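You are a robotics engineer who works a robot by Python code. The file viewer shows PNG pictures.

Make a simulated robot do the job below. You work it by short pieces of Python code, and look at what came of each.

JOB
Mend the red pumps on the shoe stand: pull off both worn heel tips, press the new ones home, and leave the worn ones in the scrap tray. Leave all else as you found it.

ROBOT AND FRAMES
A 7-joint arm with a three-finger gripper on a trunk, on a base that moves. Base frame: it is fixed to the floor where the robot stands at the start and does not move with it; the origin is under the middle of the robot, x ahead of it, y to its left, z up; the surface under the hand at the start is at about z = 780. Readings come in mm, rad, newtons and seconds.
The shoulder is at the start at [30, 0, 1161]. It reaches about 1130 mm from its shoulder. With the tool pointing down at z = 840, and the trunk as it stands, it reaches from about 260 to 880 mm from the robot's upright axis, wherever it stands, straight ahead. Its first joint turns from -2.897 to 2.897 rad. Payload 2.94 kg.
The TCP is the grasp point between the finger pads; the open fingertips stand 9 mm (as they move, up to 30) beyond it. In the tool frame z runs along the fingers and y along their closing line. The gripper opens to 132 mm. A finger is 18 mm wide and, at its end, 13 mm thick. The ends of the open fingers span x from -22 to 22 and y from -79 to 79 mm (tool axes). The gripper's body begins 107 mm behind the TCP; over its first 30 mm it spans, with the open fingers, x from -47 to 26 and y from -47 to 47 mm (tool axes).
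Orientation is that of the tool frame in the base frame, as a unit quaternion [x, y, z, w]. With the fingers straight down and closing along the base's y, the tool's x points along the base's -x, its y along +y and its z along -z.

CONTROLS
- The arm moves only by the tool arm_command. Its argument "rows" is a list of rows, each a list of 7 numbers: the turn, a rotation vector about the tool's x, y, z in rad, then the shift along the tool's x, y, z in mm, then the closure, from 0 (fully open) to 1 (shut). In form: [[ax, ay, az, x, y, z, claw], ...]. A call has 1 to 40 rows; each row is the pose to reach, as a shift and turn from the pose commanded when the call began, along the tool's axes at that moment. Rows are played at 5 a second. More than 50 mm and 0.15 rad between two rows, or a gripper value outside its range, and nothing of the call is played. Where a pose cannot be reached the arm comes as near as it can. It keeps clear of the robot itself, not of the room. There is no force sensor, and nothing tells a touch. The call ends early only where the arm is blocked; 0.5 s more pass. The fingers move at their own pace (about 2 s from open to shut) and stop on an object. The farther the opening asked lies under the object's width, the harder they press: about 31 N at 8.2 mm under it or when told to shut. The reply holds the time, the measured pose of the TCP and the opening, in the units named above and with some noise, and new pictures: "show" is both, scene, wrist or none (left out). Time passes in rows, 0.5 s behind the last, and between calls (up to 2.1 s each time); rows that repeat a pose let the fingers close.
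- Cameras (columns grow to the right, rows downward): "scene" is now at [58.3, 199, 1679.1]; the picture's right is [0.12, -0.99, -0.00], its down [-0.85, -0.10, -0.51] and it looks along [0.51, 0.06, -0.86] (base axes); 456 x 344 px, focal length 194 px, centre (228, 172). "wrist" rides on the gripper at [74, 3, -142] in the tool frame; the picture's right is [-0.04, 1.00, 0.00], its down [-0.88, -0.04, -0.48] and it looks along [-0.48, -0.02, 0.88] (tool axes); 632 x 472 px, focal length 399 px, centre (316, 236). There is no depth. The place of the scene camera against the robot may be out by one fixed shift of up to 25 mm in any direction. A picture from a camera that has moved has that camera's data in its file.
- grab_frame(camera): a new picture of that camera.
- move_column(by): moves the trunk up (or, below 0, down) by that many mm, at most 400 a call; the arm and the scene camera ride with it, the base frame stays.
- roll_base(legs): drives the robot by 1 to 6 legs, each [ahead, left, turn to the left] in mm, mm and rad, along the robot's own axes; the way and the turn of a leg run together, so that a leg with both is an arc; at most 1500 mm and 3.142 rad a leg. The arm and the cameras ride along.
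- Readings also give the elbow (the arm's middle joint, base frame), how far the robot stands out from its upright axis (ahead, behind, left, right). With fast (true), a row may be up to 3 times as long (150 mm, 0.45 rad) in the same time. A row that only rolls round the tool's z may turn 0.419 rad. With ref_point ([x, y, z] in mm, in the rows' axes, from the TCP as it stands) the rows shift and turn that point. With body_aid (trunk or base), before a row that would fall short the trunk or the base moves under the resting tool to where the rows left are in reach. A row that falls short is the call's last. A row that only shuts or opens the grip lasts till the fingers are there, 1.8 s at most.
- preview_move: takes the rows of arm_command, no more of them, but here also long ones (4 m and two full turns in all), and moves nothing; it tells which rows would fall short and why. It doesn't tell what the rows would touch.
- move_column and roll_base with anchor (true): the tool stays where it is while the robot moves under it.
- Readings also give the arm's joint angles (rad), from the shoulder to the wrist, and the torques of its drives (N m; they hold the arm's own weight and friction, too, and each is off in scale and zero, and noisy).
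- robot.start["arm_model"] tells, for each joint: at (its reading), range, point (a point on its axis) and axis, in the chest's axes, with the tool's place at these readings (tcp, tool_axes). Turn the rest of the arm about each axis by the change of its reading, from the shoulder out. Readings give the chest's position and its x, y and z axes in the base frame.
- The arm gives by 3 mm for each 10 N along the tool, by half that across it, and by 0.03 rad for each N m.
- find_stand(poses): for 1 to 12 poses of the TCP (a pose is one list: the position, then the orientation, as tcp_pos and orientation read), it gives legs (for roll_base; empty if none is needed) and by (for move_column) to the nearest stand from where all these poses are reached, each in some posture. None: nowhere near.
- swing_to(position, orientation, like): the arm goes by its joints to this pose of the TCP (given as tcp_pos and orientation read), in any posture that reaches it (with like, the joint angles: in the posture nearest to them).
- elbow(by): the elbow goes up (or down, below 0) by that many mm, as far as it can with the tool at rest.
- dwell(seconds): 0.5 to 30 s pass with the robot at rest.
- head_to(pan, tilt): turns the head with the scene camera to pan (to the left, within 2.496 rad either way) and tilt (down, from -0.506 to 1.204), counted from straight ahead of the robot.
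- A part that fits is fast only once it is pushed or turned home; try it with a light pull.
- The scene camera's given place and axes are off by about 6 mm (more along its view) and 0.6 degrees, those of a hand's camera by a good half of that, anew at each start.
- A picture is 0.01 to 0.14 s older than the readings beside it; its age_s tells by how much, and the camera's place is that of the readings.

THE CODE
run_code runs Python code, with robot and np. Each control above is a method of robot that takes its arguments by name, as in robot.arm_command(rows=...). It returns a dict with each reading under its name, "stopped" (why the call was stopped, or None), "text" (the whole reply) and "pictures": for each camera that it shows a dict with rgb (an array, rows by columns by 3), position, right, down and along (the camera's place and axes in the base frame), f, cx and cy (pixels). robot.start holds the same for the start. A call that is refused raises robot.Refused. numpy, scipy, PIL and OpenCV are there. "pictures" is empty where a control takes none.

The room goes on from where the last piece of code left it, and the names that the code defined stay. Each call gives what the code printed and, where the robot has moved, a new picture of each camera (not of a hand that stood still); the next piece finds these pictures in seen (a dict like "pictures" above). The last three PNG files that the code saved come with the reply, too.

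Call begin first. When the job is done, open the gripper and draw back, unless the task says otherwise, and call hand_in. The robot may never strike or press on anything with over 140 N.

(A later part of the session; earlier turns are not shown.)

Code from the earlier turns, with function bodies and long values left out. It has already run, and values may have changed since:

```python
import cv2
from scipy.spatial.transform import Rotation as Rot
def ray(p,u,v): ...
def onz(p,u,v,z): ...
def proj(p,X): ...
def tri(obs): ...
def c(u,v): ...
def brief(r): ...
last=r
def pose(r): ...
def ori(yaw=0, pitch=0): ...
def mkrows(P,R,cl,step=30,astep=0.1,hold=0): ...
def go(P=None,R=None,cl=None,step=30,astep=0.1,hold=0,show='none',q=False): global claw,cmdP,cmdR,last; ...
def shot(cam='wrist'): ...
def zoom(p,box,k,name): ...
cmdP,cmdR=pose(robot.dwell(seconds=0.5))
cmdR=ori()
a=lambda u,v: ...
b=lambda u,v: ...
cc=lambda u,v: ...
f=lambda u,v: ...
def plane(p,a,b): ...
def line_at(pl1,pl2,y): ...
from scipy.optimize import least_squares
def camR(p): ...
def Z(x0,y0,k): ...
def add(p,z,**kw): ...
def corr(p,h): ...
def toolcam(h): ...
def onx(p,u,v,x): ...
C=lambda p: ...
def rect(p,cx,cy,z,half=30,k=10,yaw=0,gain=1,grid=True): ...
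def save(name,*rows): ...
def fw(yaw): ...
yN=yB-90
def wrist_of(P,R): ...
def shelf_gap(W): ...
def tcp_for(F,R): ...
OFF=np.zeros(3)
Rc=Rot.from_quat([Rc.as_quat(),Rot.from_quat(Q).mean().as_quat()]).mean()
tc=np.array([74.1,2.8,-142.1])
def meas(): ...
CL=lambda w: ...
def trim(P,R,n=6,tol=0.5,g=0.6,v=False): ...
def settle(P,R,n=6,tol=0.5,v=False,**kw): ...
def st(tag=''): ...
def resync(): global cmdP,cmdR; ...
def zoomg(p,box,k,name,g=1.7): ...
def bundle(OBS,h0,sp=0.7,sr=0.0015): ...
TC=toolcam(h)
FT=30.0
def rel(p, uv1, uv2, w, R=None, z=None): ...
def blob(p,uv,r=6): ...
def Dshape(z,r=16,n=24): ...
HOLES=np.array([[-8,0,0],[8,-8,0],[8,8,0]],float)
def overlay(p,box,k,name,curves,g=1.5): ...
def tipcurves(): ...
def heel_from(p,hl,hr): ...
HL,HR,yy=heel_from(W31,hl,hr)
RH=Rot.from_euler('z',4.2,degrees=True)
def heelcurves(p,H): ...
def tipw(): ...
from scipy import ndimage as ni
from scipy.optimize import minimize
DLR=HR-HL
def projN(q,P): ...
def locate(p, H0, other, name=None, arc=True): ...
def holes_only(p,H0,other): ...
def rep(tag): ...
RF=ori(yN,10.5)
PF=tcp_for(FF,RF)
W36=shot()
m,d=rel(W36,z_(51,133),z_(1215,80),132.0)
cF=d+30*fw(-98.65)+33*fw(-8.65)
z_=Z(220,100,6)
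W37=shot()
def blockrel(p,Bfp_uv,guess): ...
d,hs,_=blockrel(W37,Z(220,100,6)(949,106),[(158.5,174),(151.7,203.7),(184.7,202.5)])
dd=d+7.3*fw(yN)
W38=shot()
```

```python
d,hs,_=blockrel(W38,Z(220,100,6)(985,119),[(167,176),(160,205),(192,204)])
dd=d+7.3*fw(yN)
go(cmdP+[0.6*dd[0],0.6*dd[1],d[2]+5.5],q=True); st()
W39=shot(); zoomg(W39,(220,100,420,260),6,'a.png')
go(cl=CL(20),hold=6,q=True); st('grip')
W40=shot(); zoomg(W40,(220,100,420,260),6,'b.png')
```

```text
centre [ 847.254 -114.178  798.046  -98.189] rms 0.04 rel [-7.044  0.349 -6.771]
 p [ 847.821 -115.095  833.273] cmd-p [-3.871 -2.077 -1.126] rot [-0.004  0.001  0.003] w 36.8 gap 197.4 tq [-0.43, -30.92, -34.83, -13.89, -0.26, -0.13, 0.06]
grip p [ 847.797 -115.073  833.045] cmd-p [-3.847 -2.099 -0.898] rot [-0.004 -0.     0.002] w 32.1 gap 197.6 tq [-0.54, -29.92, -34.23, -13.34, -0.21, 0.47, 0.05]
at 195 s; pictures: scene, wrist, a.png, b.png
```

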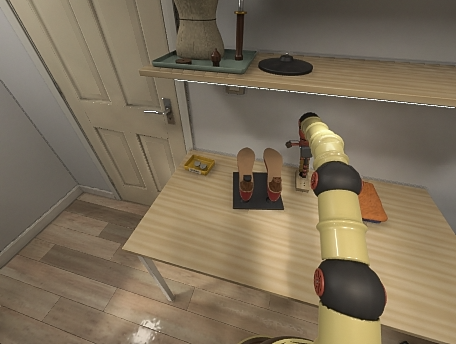

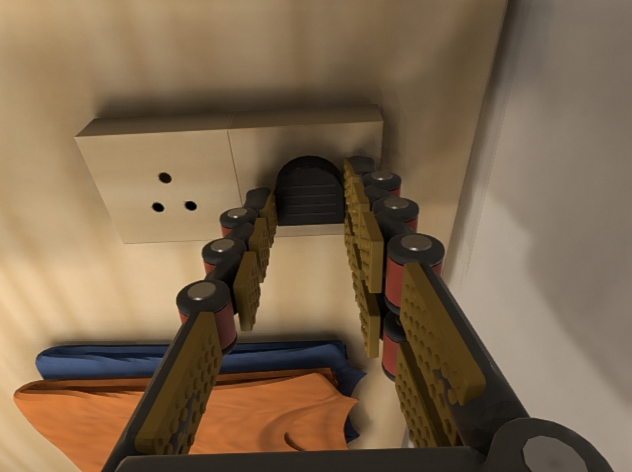

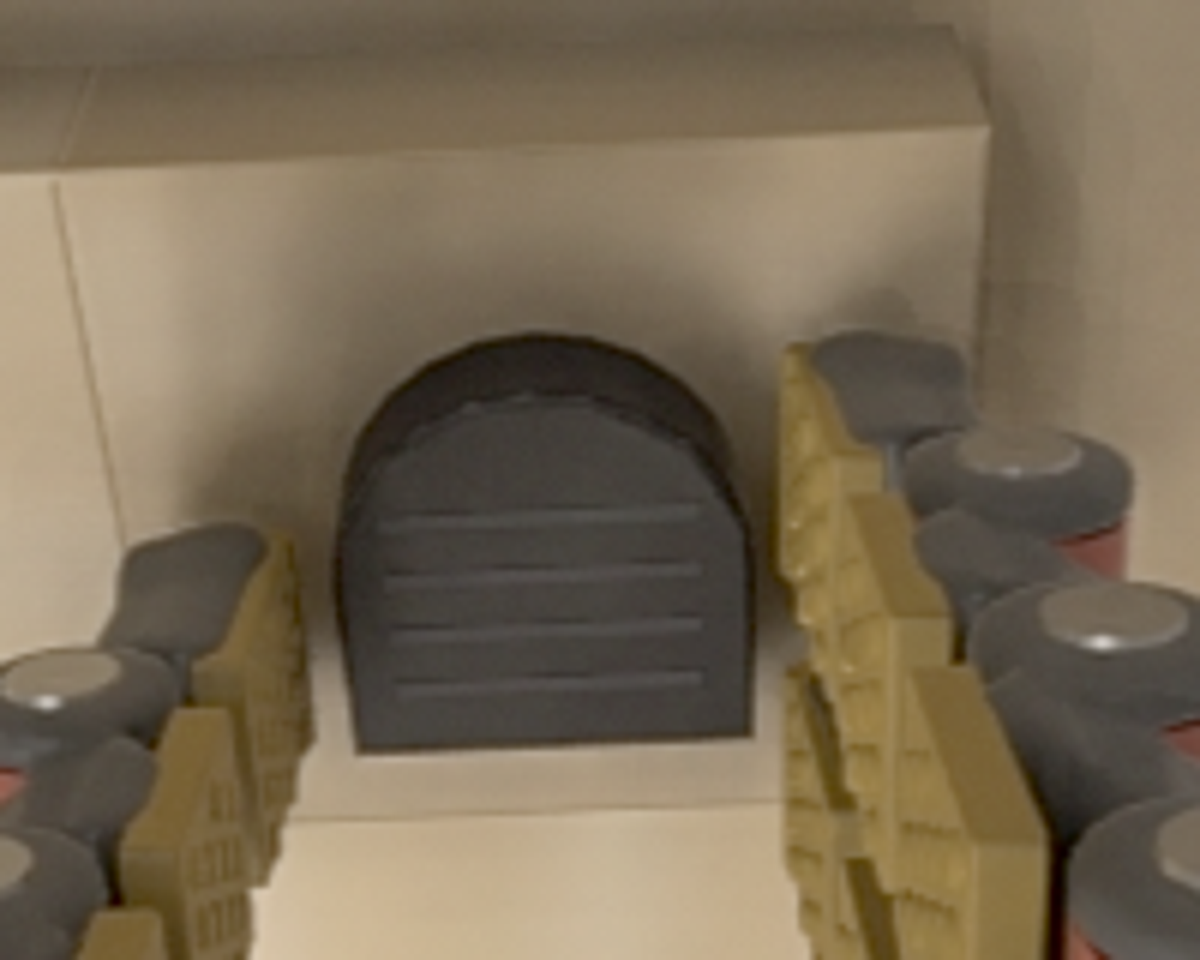

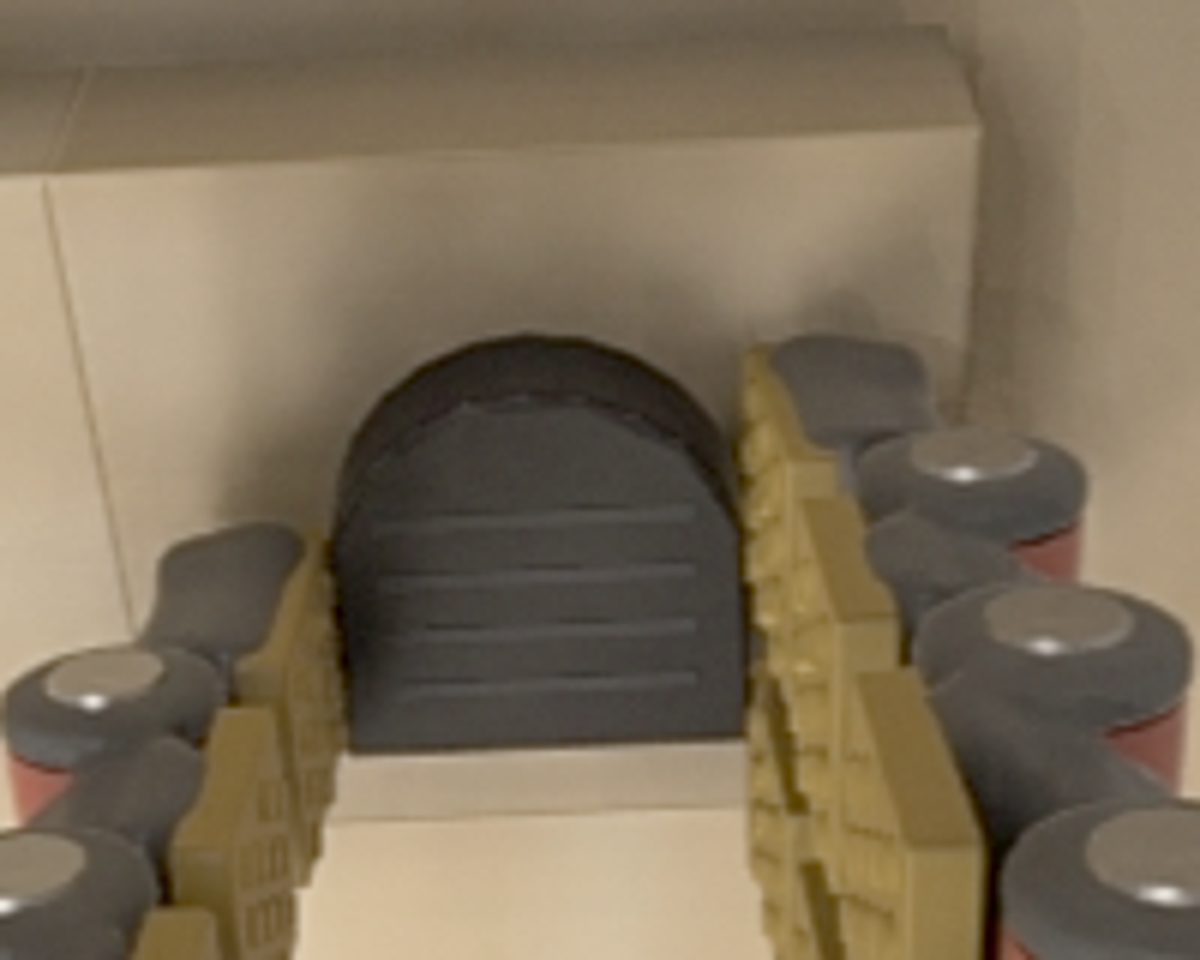

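```python
d,hs,xb=blockrel(W40,Z(220,100,6)(981,124),[(165,178),(158,207),(191,206)])
Rg=camR(W40)*Rc.inv()
tipT=Rg.inv().apply(d)+[0,0,FT]; tipR=Rg.inv()*Rot.from_euler('z',xb[3],degrees=True); print(tipT)
for i in range(3):
    go(cmdP+[0,0,3.5],q=True); st('up')
go(cmdP+[-2,0,25],q=True,step=6); st('up')
W41=shot(); overlay(W41,(240,120,380,240),8,'a.png',tipcurves())
```

```text
centre [ 848.043 -113.525  798.17   -98.054] rms 0.03 rel [-7.143 -0.018 -5.398]
[ 8.022 -0.006 33.976]
up p [ 846.073 -115.099  835.145] cmd-p [-2.123 -2.073  0.502] rot [-0.006  0.002  0.001] w 32.1 gap 195.7 tq [-0.44, -30.84, -36.1, -14.91, -0.36, 0.1, 0.03]
up p [ 846.228 -116.499  839.474] cmd-p [-2.278 -0.673 -0.326] rot [-0.006  0.003  0.002] w 32.1 gap 191.3 tq [-0.81, -31.43, -35.51, -14.38, -0.45, -0.08, 0.09]
up p [ 845.411 -116.104  843.01 ] cmd-p [-1.461 -1.068 -0.362] rot [-0.004  0.003  0.003] w 32.1 gap 187.7 tq [-0.36, -30.76, -36.06, -14.97, -0.32, 0.12, 0.03]
up p [ 844.553 -116.612  868.073] cmd-p [-2.604 -0.56  -0.425] rot [-0.006  0.004  0.003] w 32.1 gap 162.8 tq [-0.83, -31.67, -36.22, -14.58, -0.38, 0.11, 0.06]
at 198 s; pictures: scene, wrist, a.png
```

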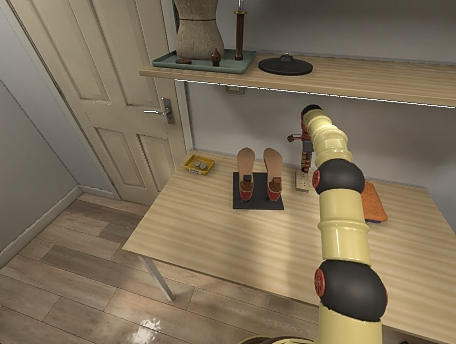

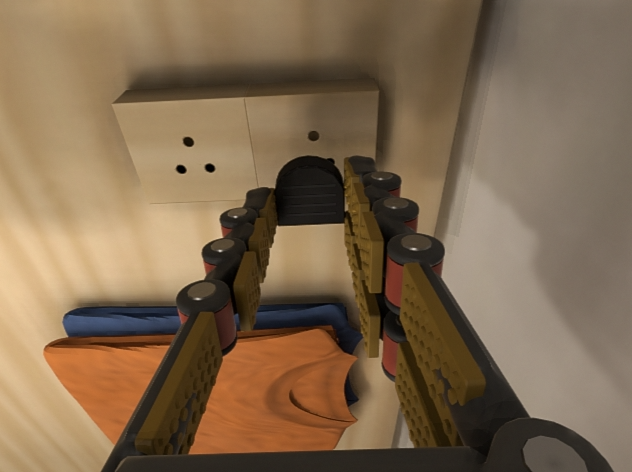

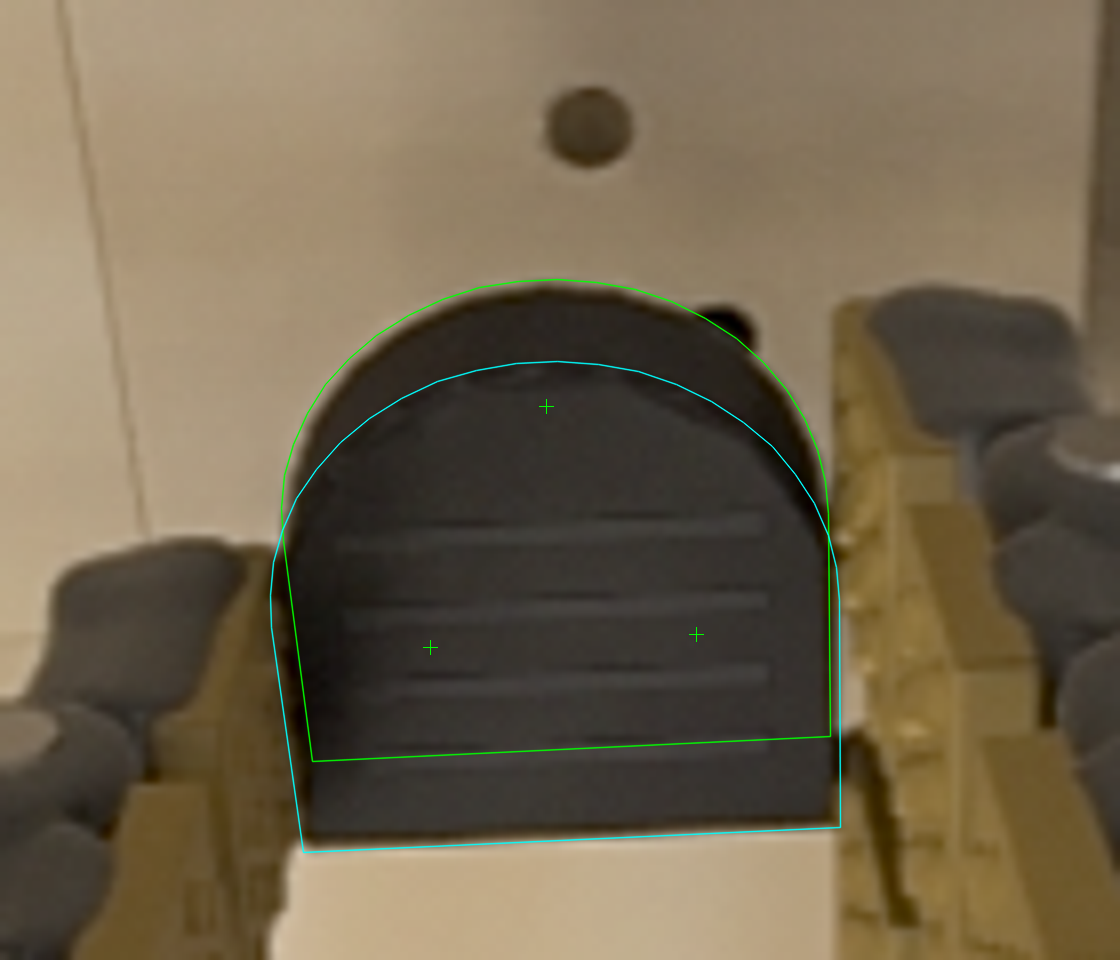

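```python
ty=Rg.apply([0,1,0]); ytool=np.degrees(np.arctan2(ty[1],ty[0]))-90; print(ytool)
tipR=Rg.inv()*Rot.from_euler('z',ytool+0.1,degrees=True); tipT[1]+=0.1
go([730,-140,900],RF,q=True)
RR2=ori(4.2,12.5)
go([650,-135,920],RR2,q=True); st()
go([560,-100,995],RR2,q=True); st()
go([565,52,1000],RR2,q=True); st()
go([590,54.5,999],RR2,q=True); st()
W42=shot(); overlay(W42,(220,140,420,300),6,'a.png',tipcurves()+heelcurves(W42,HR))
zoomg(W42,(470,190,590,290),10,'b.png')
```

```text
-98.52506275613428
 p [ 652.337 -133.387  919.19 ] cmd-p [-2.337 -1.613  0.81 ] rot [ 0.001  0.    -0.003] w 32.1 gap 114.8 tq [-1.09, -19.23, -30.61, -14.15, 0.25, -0.55, 0.07]
 p [561.957 -97.532 995.389] cmd-p [-1.957 -2.468 -0.389] rot [-0.    -0.001 -0.002] w 32.1 gap 106.4 tq [-0.65, -13.65, -26.38, -14.89, 0.23, -0.81, 0.08]
 p [ 566.129   54.126 1001.108] cmd-p [-1.129 -2.126 -1.108] rot [ 0.001  0.001 -0.001] w 32.1 gap 123.4 tq [-1.19, -14.32, -26.48, -14.36, 0.1, -0.84, 0.08]
 p [592.539  57.462 995.907] cmd-p [-2.539 -2.962  3.093] rot [-0.001  0.001 -0.001] w 32.1 gap 102.3 tq [-0.3, -16.04, -27.82, -14.36, 0.15, -0.8, 0.04]
at 209 s; pictures: scene, wrist, a.png, b.png
```

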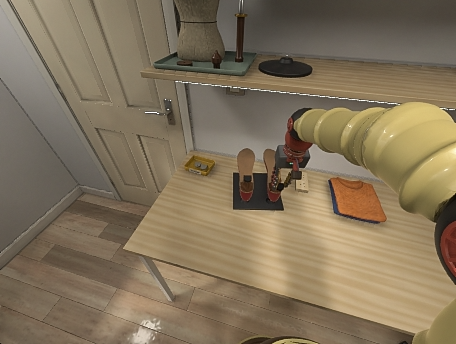

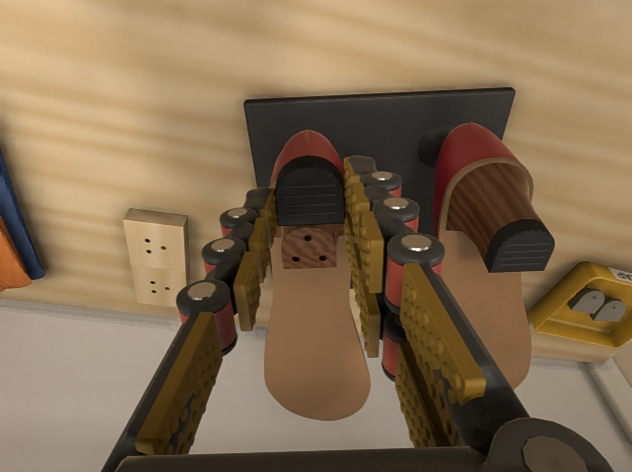

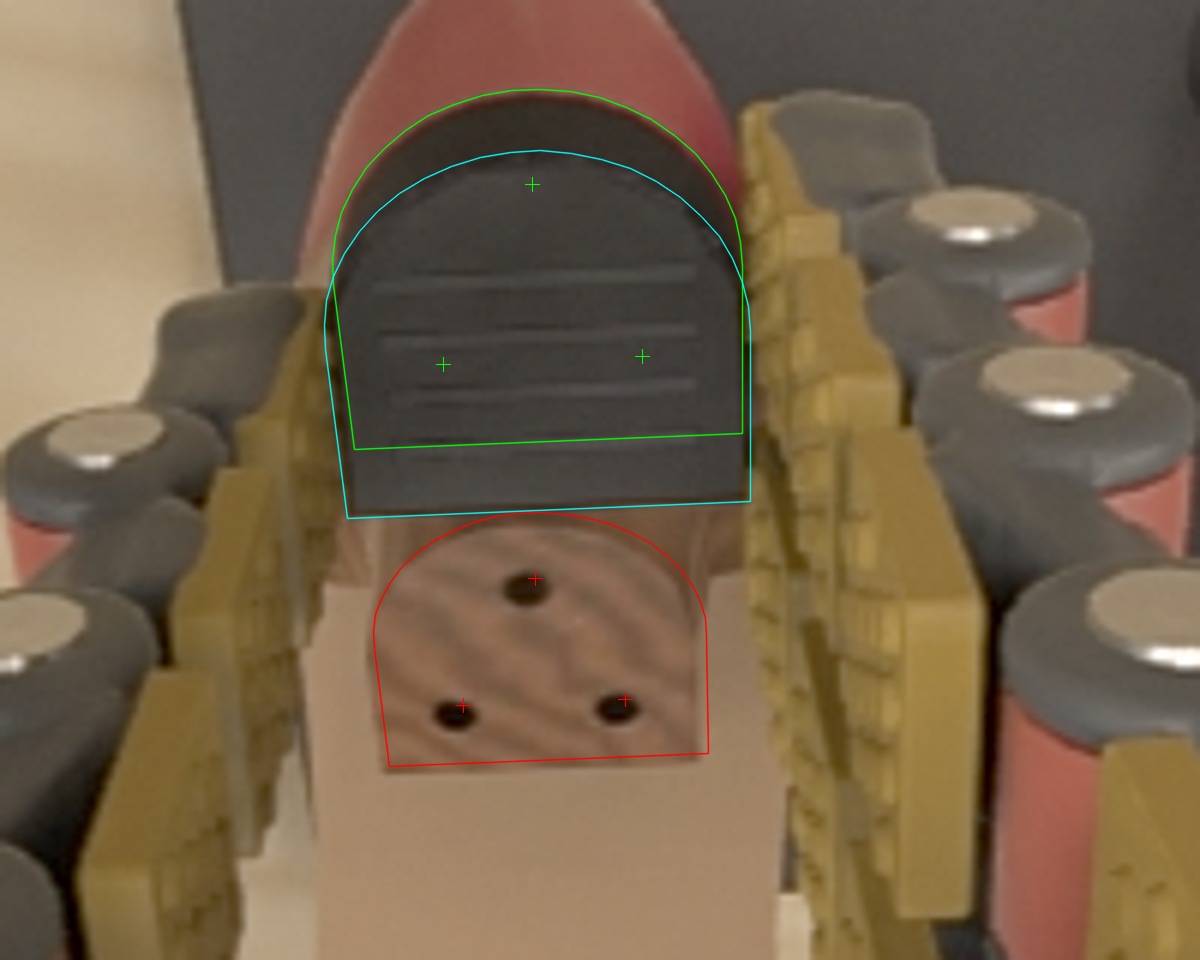

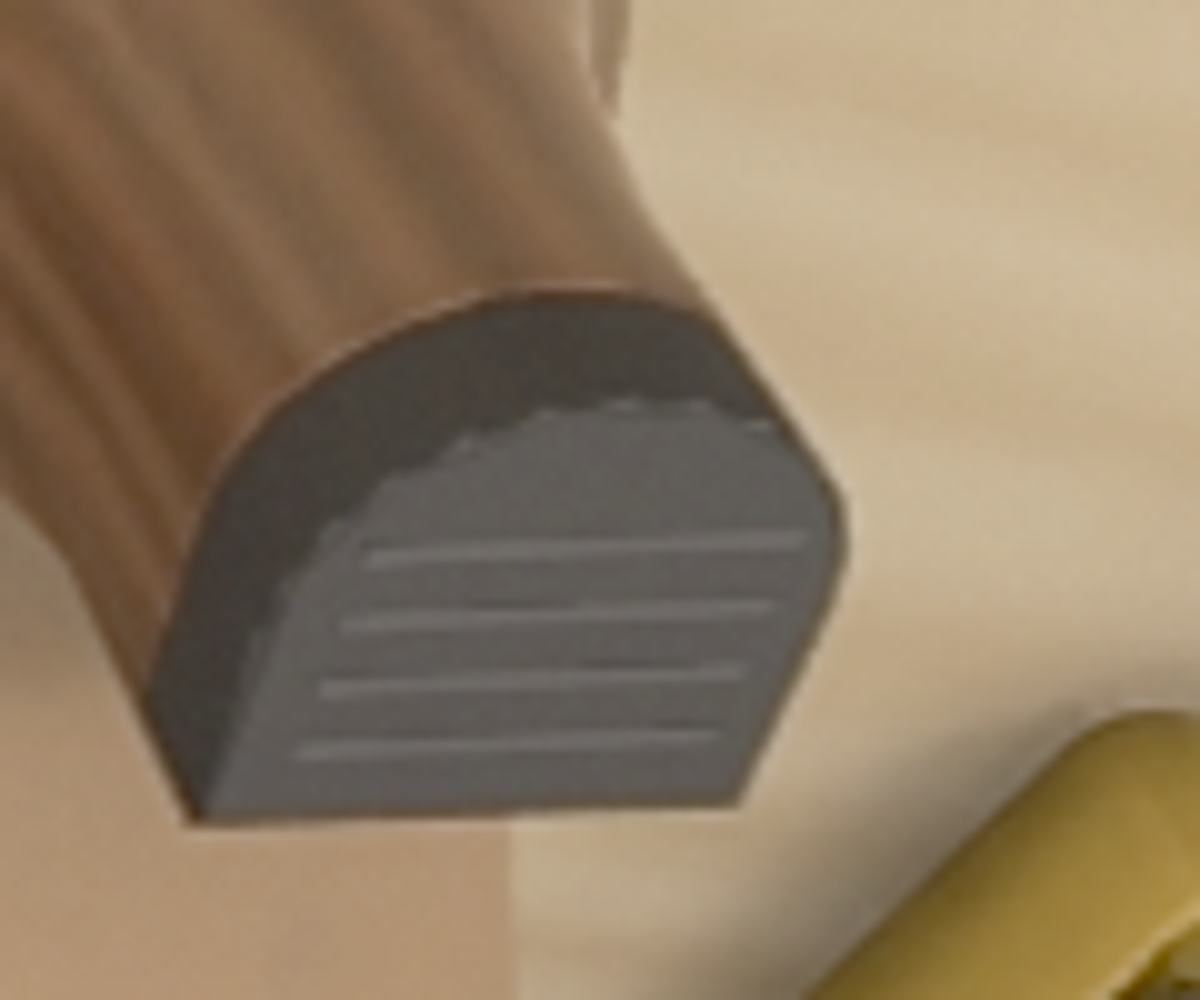

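```python
from scipy.optimize import minimize_scalar
PRISM=np.r_[Dshape(0,15.9,40),Dshape(9.0,15.8,40)]; PRISM[:,0]=np.minimum(PRISM[:,0],15.85)
def left_tip(p,H0):
    q=C(p); G=ni.gaussian_filter(p['rgb'].astype(float)[...,0],0.4)
    def sc(x):
        uv=projN(q,H0+RH.apply(PRISM+[x[0],x[1],0])); hull=cv2.convexHull(uv.astype('f4'))[:,0].astype(float); c_=hull.mean(0)
        tot=0
        a_=hull;b_=np.roll(hull,-1,0);L=np.linalg.norm(b_-a_,axis=1); ok=L>1e-6
        a_,b_,L=a_[ok],b_[ok],L[ok]; n=np.c_[(b_-a_)[:,1],-(b_-a_)[:,0]]/L[:,None]; n*=np.sign(np.sum(n*(a_-c_),1))[:,None]
        cum=np.r_[0,np.cumsum(L)]; s_=np.linspace(0,cum[-1],240,endpoint=False); i=np.searchsorted(cum,s_,'right')-1
        P=a_[i]+(b_-a_)[i]*((s_-cum[i])/L[i])[:,None]; N=n[i]
        sm=lambda U:ni.map_coordinates(G,[U[:,1]-.5,U[:,0]-.5],order=1)
        return -np.mean(sm(P+.8*N)-sm(P-.8*N))
    g=min((sc((a_,b_)),a_,b_) for a_ in np.arange(-4,4.1,.4) for b_ in np.arange(-4,4.1,.4))
    o=minimize(sc,g[1:],method='Nelder-Mead',options=dict(xatol=.01,fatol=.01,initial_simplex=np.array(g[1:])+[[0,0],[.2,0],[0,.2]]))
    return projN(q,[H0+RH.apply([o.x[0],o.x[1],4.5])])[0],-o.fun
def arcfit(p,H0):
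    q=C(p); I=ni.gaussian_filter(p['rgb'].astype(float),(0.5,0.5,0))
    tipuv=projN(TC,tipT+tipR.apply(Dshape(0,16.9))).astype('f4')
    t=np.linspace(np.pi/2+.25,3*np.pi/2-.25,60); nrm=RH.apply(np.c_[np.cos(t),np.sin(t),0*t])
    samp=lambda uv:np.stack([ni.map_coordinates(I[...,c],[uv[:,1]-.5,uv[:,0]-.5],order=1) for c in range(3)],1)
    best=[]
    for a_ in np.arange(-3,3.01,0.15):
        for b_ in np.arange(-3.5,3.51,0.15):
            Hc=H0+RH.apply([a_,b_,0]); ui=projN(q,Hc+15.4*nrm); uo=projN(q,Hc+16.4*nrm)
            vis=np.array([cv2.pointPolygonTest(tipuv,(float(x),float(y)),False)<0 for x,y in ui])
            if vis.sum()<10: continue
            df=(samp(uo)-samp(ui))[vis]; best.append((np.sum(df@np.array([.3,.7,0]))/np.sqrt(vis.sum()),a_,b_))
    s_,a_,b_=max(best); return H0+RH.apply([a_,b_,0]),s_
def locateR(p,H0,holes=False,name=None):
    q=C(p)
    if holes:
        hs=np.array([blob(p,u,6) for u in projN(q,H0+RH.apply(HOLES))]); Hc=(np.array([onz(q,*u,H0[2]) for u in hs])-RH.apply(HOLES)).mean(0); s_=0
    else: Hc,s_=arcfit(p,H0)
    uL,sL=left_tip(p,Hc-DLR)
    o,d=ray(q,*projN(q,[Hc])[0])
    r=minimize_scalar(lambda s:np.sum((projN(q,[o+d*s-DLR+[0,0,4.5]])[0]-uL)**2),bounds=(120,280),method='bounded'); H=o+d*r.x
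    Rt=camR(p)*Rc.inv(); t=p['position']-Rt.apply(tc)+Rt.apply(tipT)
    print('scores',round(s_),round(sL),'uL',uL,'H',H,'res',round(np.sqrt(r.fun),2),'TIP-HEEL',RH.inv().apply(t-H),'tilt',(RH.inv()*Rt*tipR).as_rotvec())
    if name: overlay(p,(240,120,380,240),8,name,tipcurves()+heelcurves(p,H))
    return H,t-H
H,e=locateR(W42,HR,True)
overlay(W42,(470,190,590,290),10,'b.png',[(C(W42),H-DLR+RH.apply(Dshape(z)),(0,255,0),1) for z in (0,9)])
go(cmdP-e+[0,0,13.5],q=True,step=10); st()
W43=shot(); H,e=locateR(W43,H,name='a.png')
S8=shot('scene'); zoom(S8,(240,60,380,170),8,'c.png')
```

```text
scores 0 58 uL [521.247 246.312] H [643.796  57.933 948.088] res 0.51 TIP-HEEL [-51.666   3.363  12.912] tilt [-0.001 -0.03   0.   ]
 p [642.563  57.005 998.209] cmd-p [-0.789 -2.075  1.38 ] rot [-0.001 -0.    -0.002] w 32.1 gap 61.3 tq [0.43, -17.96, -28.82, -14.52, 0.18, -0.85, 0.03]
scores 132 64 uL [559.   164.51] H [642.797  58.107 947.979] res 0.37 TIP-HEEL [-0.792 -1.012 15.322] tilt [-0.001 -0.031  0.   ]
at 211 s; pictures: scene, wrist, b.png, a.png, c.png
```

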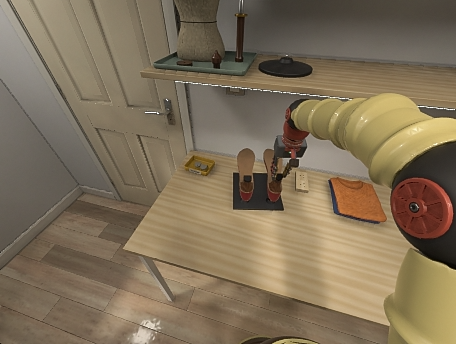

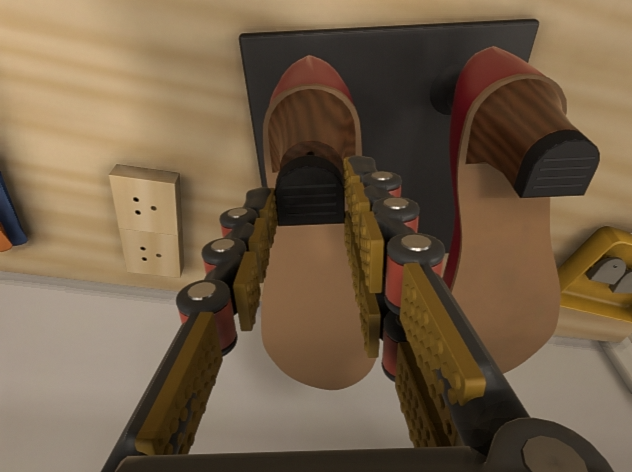

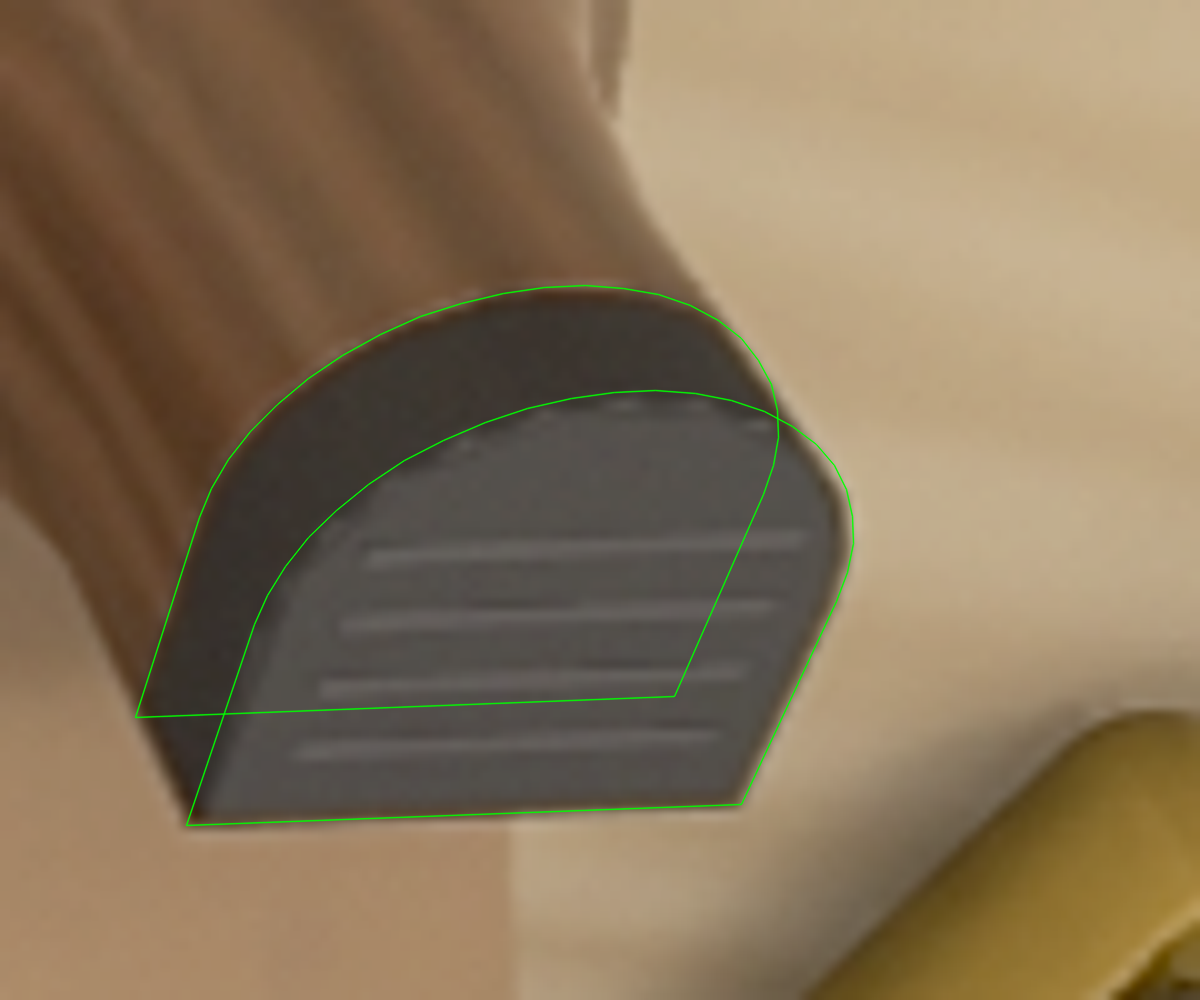

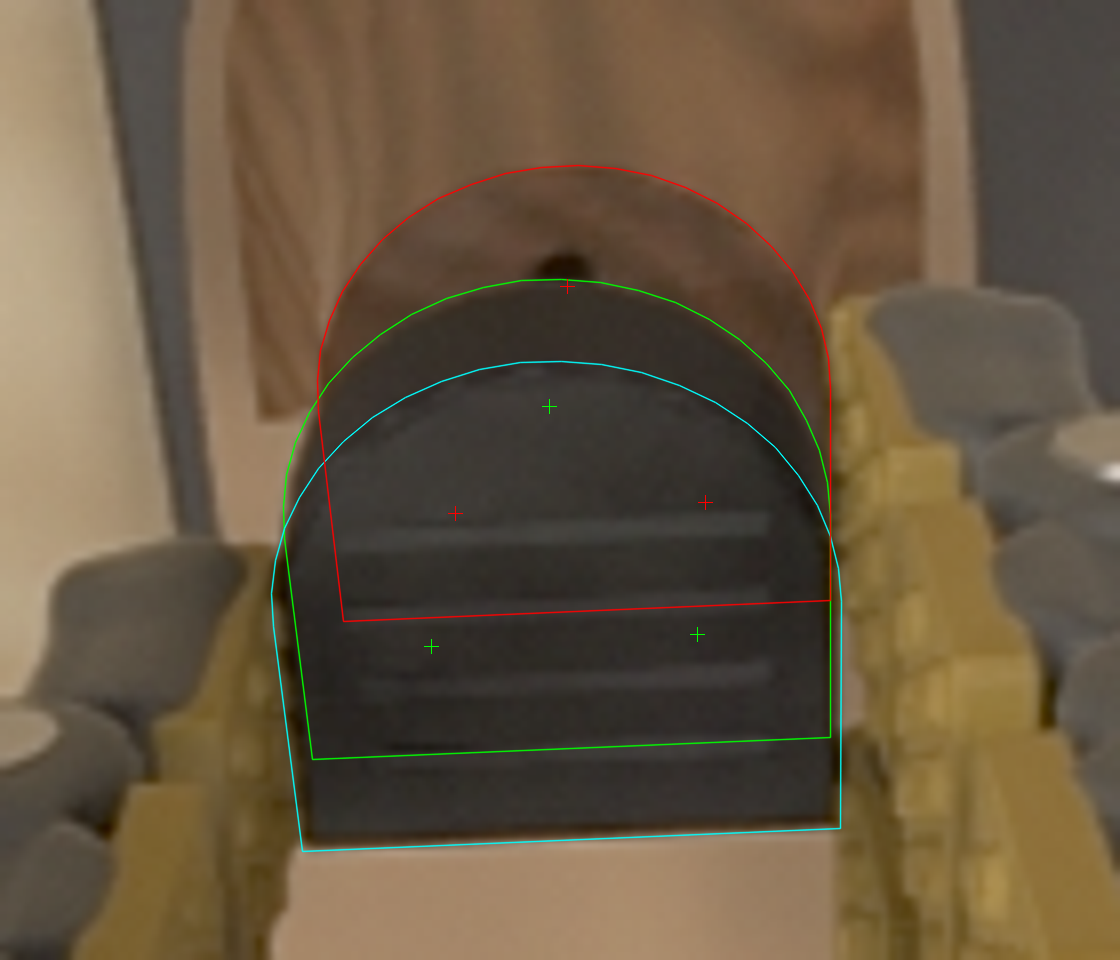

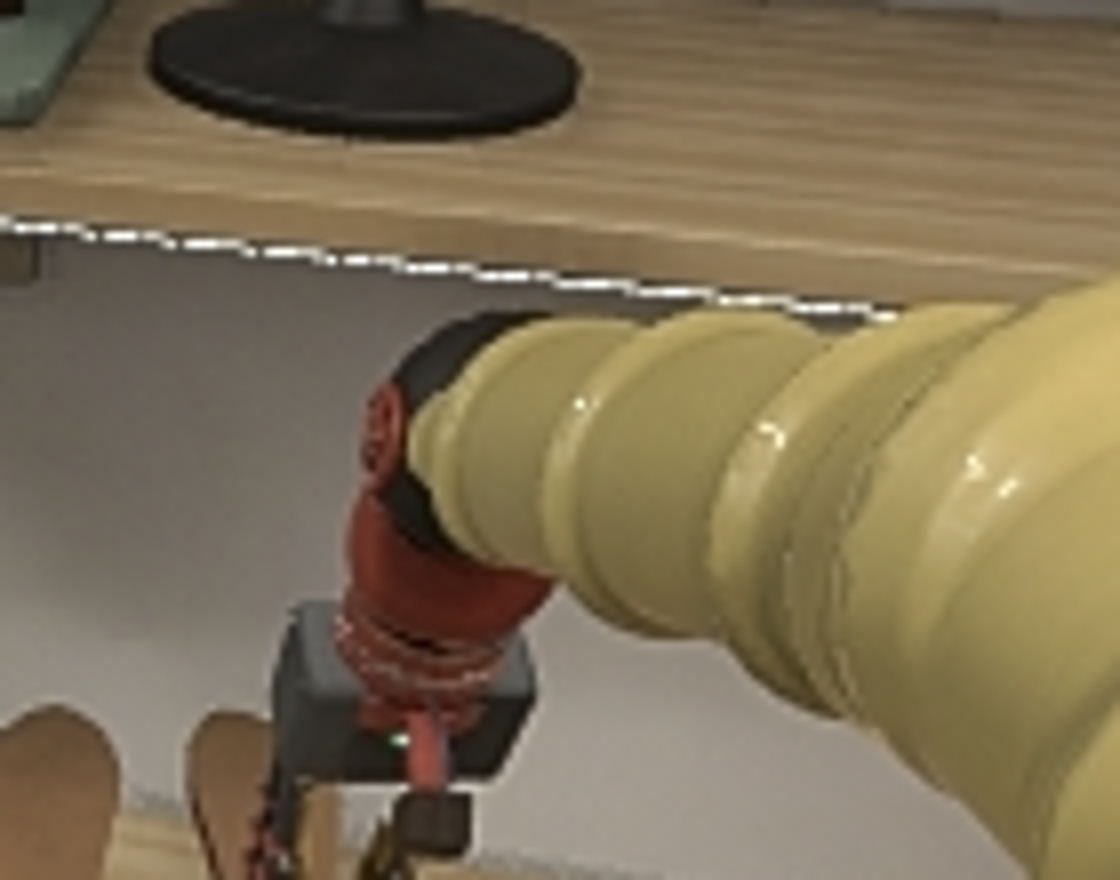

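```python
Rn=ori(4.2,10.75)
Pn=cmdP+cmdR.apply(tipT)-Rn.apply(tipT)-e+[0,0,10.8]
go(Pn,Rn,q=True,step=2); st()
H,e=locateR(shot(),H)
for i in range(3):
    if np.hypot(*e[:2])<0.45: break
    go(cmdP-0.7*np.array([e[0],e[1],0]),q=True); st()
    H,e=locateR(shot(),H)
H,e=locateR(shot(),H,name='a.png')
```

```text
p [645.429  58.558 994.349] cmd-p [-1.877 -2.483  0.686] rot [-0.002 -0.004 -0.001] w 32.1 gap 57.6 tq [0.36, -18.53, -29.08, -14.45, 0.24, -0.75, 0.01]
scores 146 64 uL [563.689 166.826] H [642.895  58.833 948.498] res 0.81 TIP-HEEL [ 1.112 -0.458 10.969] tilt [-0.003 -0.005  0.   ]
 p [643.758  58.729 996.08 ] cmd-p [-1.005 -2.391 -1.045] rot [-0.005 -0.004 -0.003] w 32.1 gap 57.1 tq [-0.49, -17.87, -29.4, -14.89, 0.19, -0.61, 0.02]
scores 153 63 uL [561.295 167.587] H [642.062  58.309 949.483] res 0.87 TIP-HEEL [ 0.3    0.226 11.715] tilt [-0.005 -0.004 -0.001]
scores 147 64 uL [561.106 167.535] H [642.203  58.27  949.505] res 0.53 TIP-HEEL [ 0.163  0.275 11.694] tilt [-0.005 -0.004 -0.001]
at 213 s; pictures: scene, wrist, a.png
```

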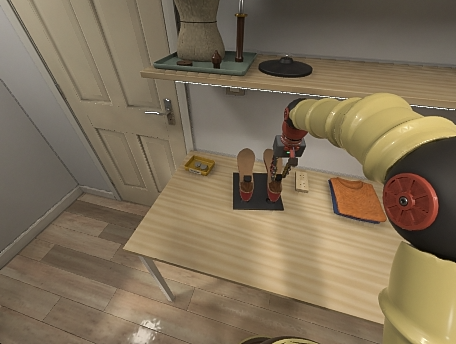

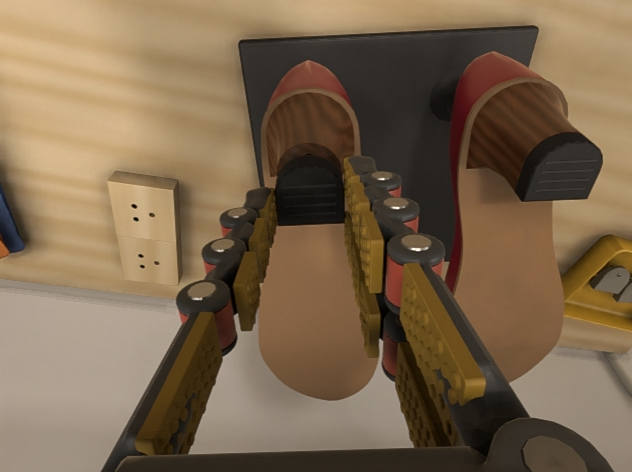

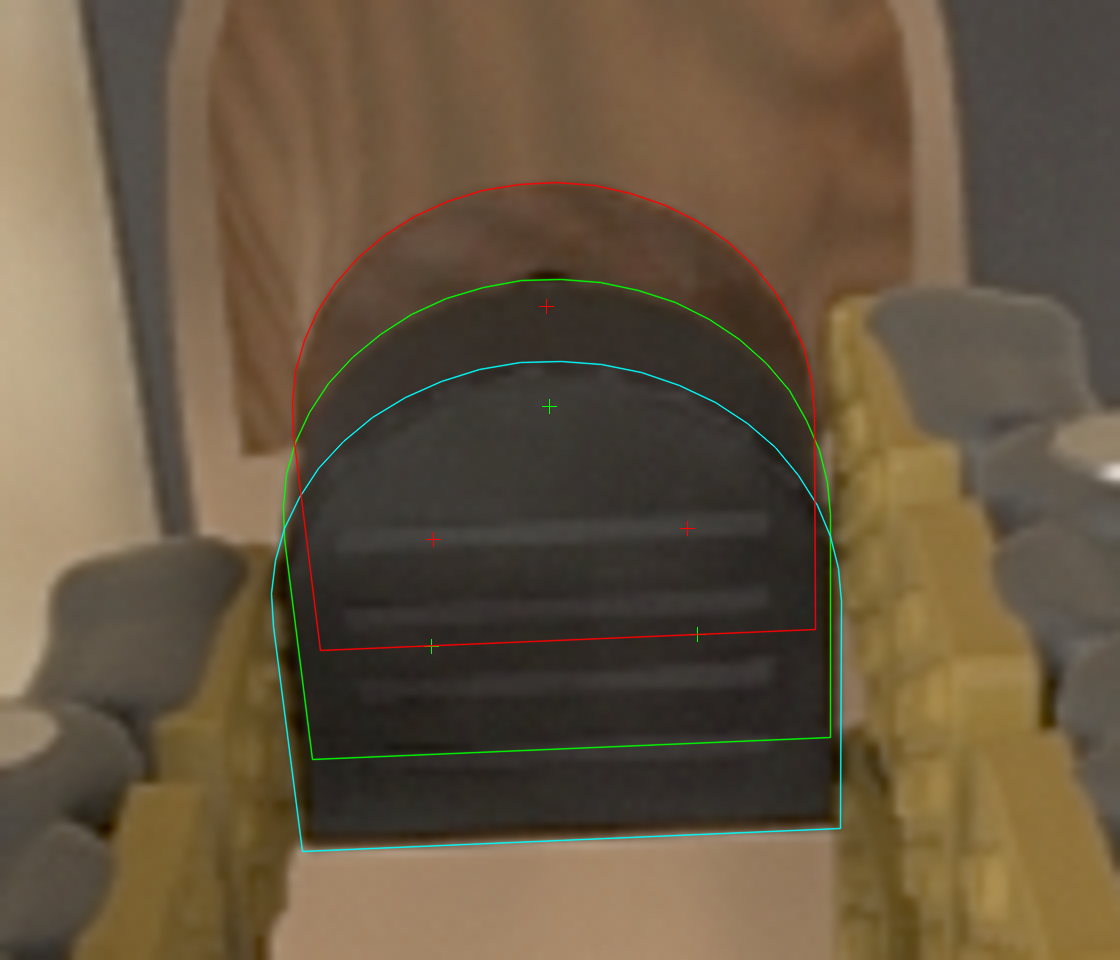

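```python
for i in range(7):
    free=e[2]>8.6
    lat=-0.5*np.array([e[0],e[1],0]) if free and np.hypot(*e[:2])>0.4 else np.zeros(3)
    go(cmdP+lat+[0,0,-1.4],q=True); st()
    Wk=shot(); H,e=locateR(Wk,H)
    if last['joint torques'][2]>-24.5 or e[2]<5.5: break
overlay(Wk,(240,120,380,240),8,'a.png',tipcurves()+heelcurves(Wk,H))
```

```text
p [645.334  58.764 993.612] cmd-p [-2.582 -2.426  0.024] rot [-0.004 -0.002 -0.001] w 32.1 gap 57.8 tq [-0.49, -18.78, -29.47, -14.44, 0.15, -0.67, 0.06]
scores 167 66 uL [563.499 169.108] H [643.414  58.449 949.211] res 0.03 TIP-HEEL [0.458 0.135 9.522] tilt [-0.004 -0.003  0.001]
 p [644.443  58.78  991.815] cmd-p [-1.915 -2.526  0.42 ] rot [-0.003 -0.006 -0.003] w 32.1 gap 60.5 tq [-0.19, -18.09, -28.56, -13.74, 0.2, -0.34, 0.06]
scores 160 61 uL [563.886 170.906] H [643.374  58.651 947.989] res 0.44 TIP-HEEL [-0.261  0.041  8.941] tilt [-0.004 -0.007 -0.001]
 p [643.543  57.743 990.616] cmd-p [-1.015 -1.49   0.219] rot [-0.004 -0.006 -0.001] w 32.1 gap 62.0 tq [0.06, -17.09, -27.85, -13.62, 0.13, -0.62, 0.04]
scores 176 68 uL [564.879 171.485] H [642.327  57.608 947.604] res 0.12 TIP-HEEL [-0.115  0.002  8.127] tilt [-0.005 -0.007  0.001]
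 p [644.186  58.162 989.76 ] cmd-p [-1.657 -1.909 -0.325] rot [-0.002 -0.007 -0.   ] w 32.1 gap 62.4 tq [0.12, -16.97, -26.2, -11.93, 0.06, 0.3, 0.0]
scores 157 61 uL [565.45  172.222] H [642.893  58.05  947.61 ] res 0.04 TIP-HEEL [-0.022  0.04   7.265] tilt [-0.003 -0.007  0.002]
 p [644.267  58.074 989.186] cmd-p [-1.739 -1.82  -1.151] rot [-0.001 -0.005 -0.   ] w 32.1 gap 62.5 tq [0.15, -15.86, -25.82, -12.32, 0.01, -0.32, 0.02]
scores 154 62 uL [566.177 172.764] H [642.872  58.    947.651] res 0.07 TIP-HEEL [0.017 0.002 6.652] tilt [-0.002 -0.005  0.002]
 p [645.259  57.824 989.569] cmd-p [-2.731 -1.571 -2.934] rot [-0.003 -0.005 -0.002] w 32.1 gap 61.6 tq [0.08, -14.69, -24.23, -11.46, -0.03, -0.37, 0.02]
scores 174 68 uL [566.883 173.162] H [643.741  57.595 948.507] res 0.35 TIP-HEEL [0.143 0.112 6.179] tilt [-0.004 -0.005 -0.001]
at 216 s; pictures: scene, wrist, a.png
```

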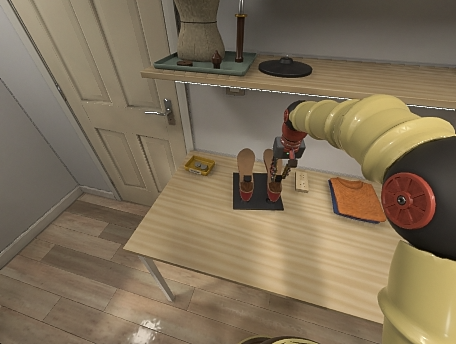

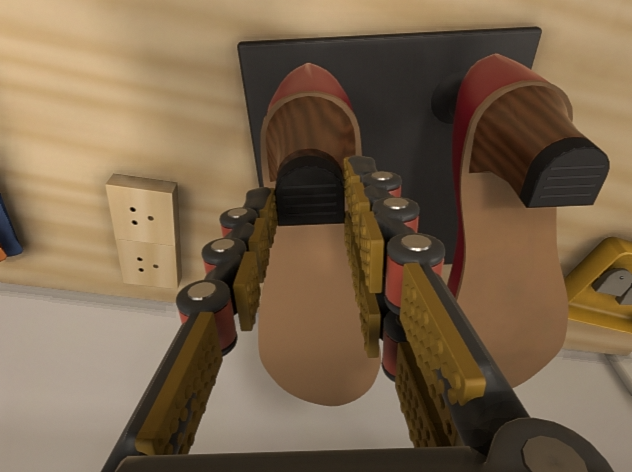

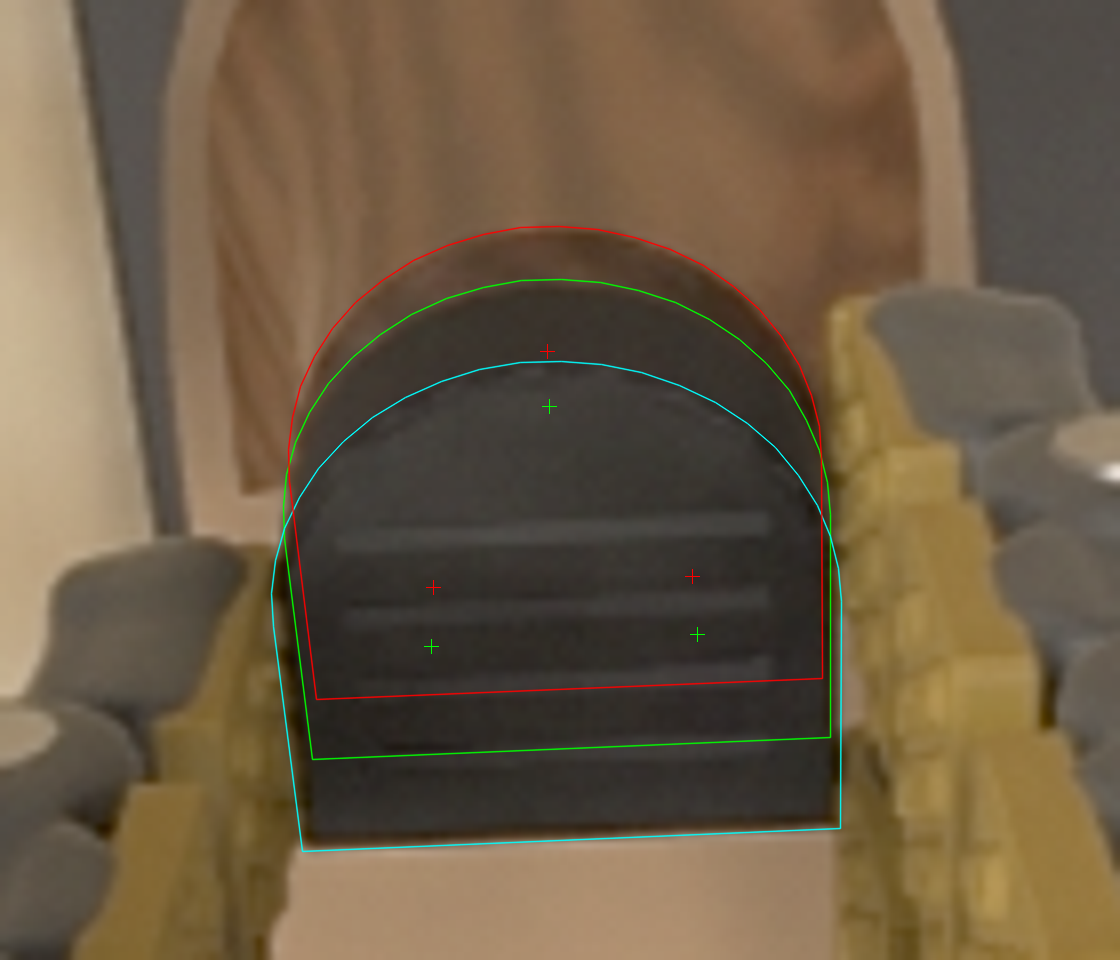

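```python
def repR(tag):
    p,_=st(tag); Wk=shot(); u,_s=left_tip(Wk,H-DLR); F=(last['joint torques'][2]+29.3)/0.57; print('   left tip px',u,'F~',round(F,1)); return F,Wk
for i in range(14):
    go(cmdP+[0,0,-1.6],q=True); F,Wk=repR('dn')
    if F>30: break
overlay(Wk,(240,120,380,240),8,'a.png',tipcurves())
```

```text
dn p [644.818  58.354 988.409] cmd-p [-2.289 -2.1   -3.373] rot [-0.002 -0.006  0.002] w 32.1 gap 63.1 tq [0.46, -14.11, -22.49, -8.96, -0.02, 0.39, -0.04]
   left tip px [567.608 175.329] F~ 11.9
dn p [644.675  58.304 988.26 ] cmd-p [-2.147 -2.051 -4.825] rot [-0.    -0.006  0.001] w 32.1 gap 63.4 tq [2.14, -13.41, -20.9, -7.97, -0.55, 0.33, -0.1]
   left tip px [567.43  175.042] F~ 14.7
dn p [644.963  58.354 987.009] cmd-p [-2.435 -2.101 -5.173] rot [-0.001 -0.008  0.001] w 32.1 gap 64.6 tq [0.81, -12.21, -19.24, -6.87, -0.4, 0.45, -0.09]
   left tip px [568.063 175.681] F~ 17.6
dn p [644.999  58.284 986.858] cmd-p [-2.471 -2.031 -6.623] rot [-0.001 -0.007  0.001] w 32.1 gap 64.6 tq [2.84, -11.65, -18.77, -6.78, -0.76, 0.19, -0.1]
   left tip px [568.318 175.943] F~ 18.5
dn p [645.159  58.165 987.332] cmd-p [-2.631 -1.911 -8.697] rot [ 0.    -0.007  0.002] w 32.1 gap 64.0 tq [0.64, -11.04, -17.5, -5.98, -0.34, 0.34, -0.08]
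   left tip px [568.9   176.376] F~ 20.7
dn p [645.     56.723 984.058] cmd-p [-2.471 -0.47  -7.023] rot [ 0.002 -0.004  0.002] w 32.1 gap 66.2 tq [2.32, -12.06, -20.0, -7.63, -0.88, 0.25, -0.12]
   left tip px [573.391 180.729] F~ 16.3
dn p [644.999  56.742 983.958] cmd-p [-2.47  -0.489 -8.523] rot [ 0.002 -0.004  0.003] w 32.1 gap 66.3 tq [3.31, -10.46, -16.89, -5.99, -0.87, 0.16, -0.13]
   left tip px [573.466 180.826] F~ 21.8
dn p [644.943  56.7   983.995] cmd-p [ -2.414  -0.447 -10.16 ] rot [ 0.003 -0.005  0.003] w 32.1 gap 66.4 tq [3.04, -9.79, -15.75, -5.01, -0.93, 0.03, -0.12]
   left tip px [573.442 180.801] F~ 23.8
dn p [644.958  56.72  983.988] cmd-p [ -2.429  -0.466 -11.753] rot [ 0.003 -0.006  0.003] w 32.1 gap 66.5 tq [2.99, -9.18, -14.61, -3.96, -1.03, -0.03, -0.11]
   left tip px [573.474 180.83 ] F~ 25.8
dn p [644.856  58.324 983.572] cmd-p [ -2.327  -2.071 -12.937] rot [ 0.001 -0.01   0.001] w 32.1 gap 67.8 tq [0.77, -7.32, -12.89, -3.65, -0.45, -0.46, -0.05]
   left tip px [573.451 180.921] F~ 28.8
dn p [644.61   57.729 983.593] cmd-p [ -2.081  -1.475 -14.558] rot [ 0.    -0.011  0.001] w 32.1 gap 68.1 tq [2.92, -6.23, -9.46, -0.85, -0.62, -0.22, -0.1]
   left tip px [573.666 181.191] F~ 34.8
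at 221 s; pictures: scene, wrist, a.png
```

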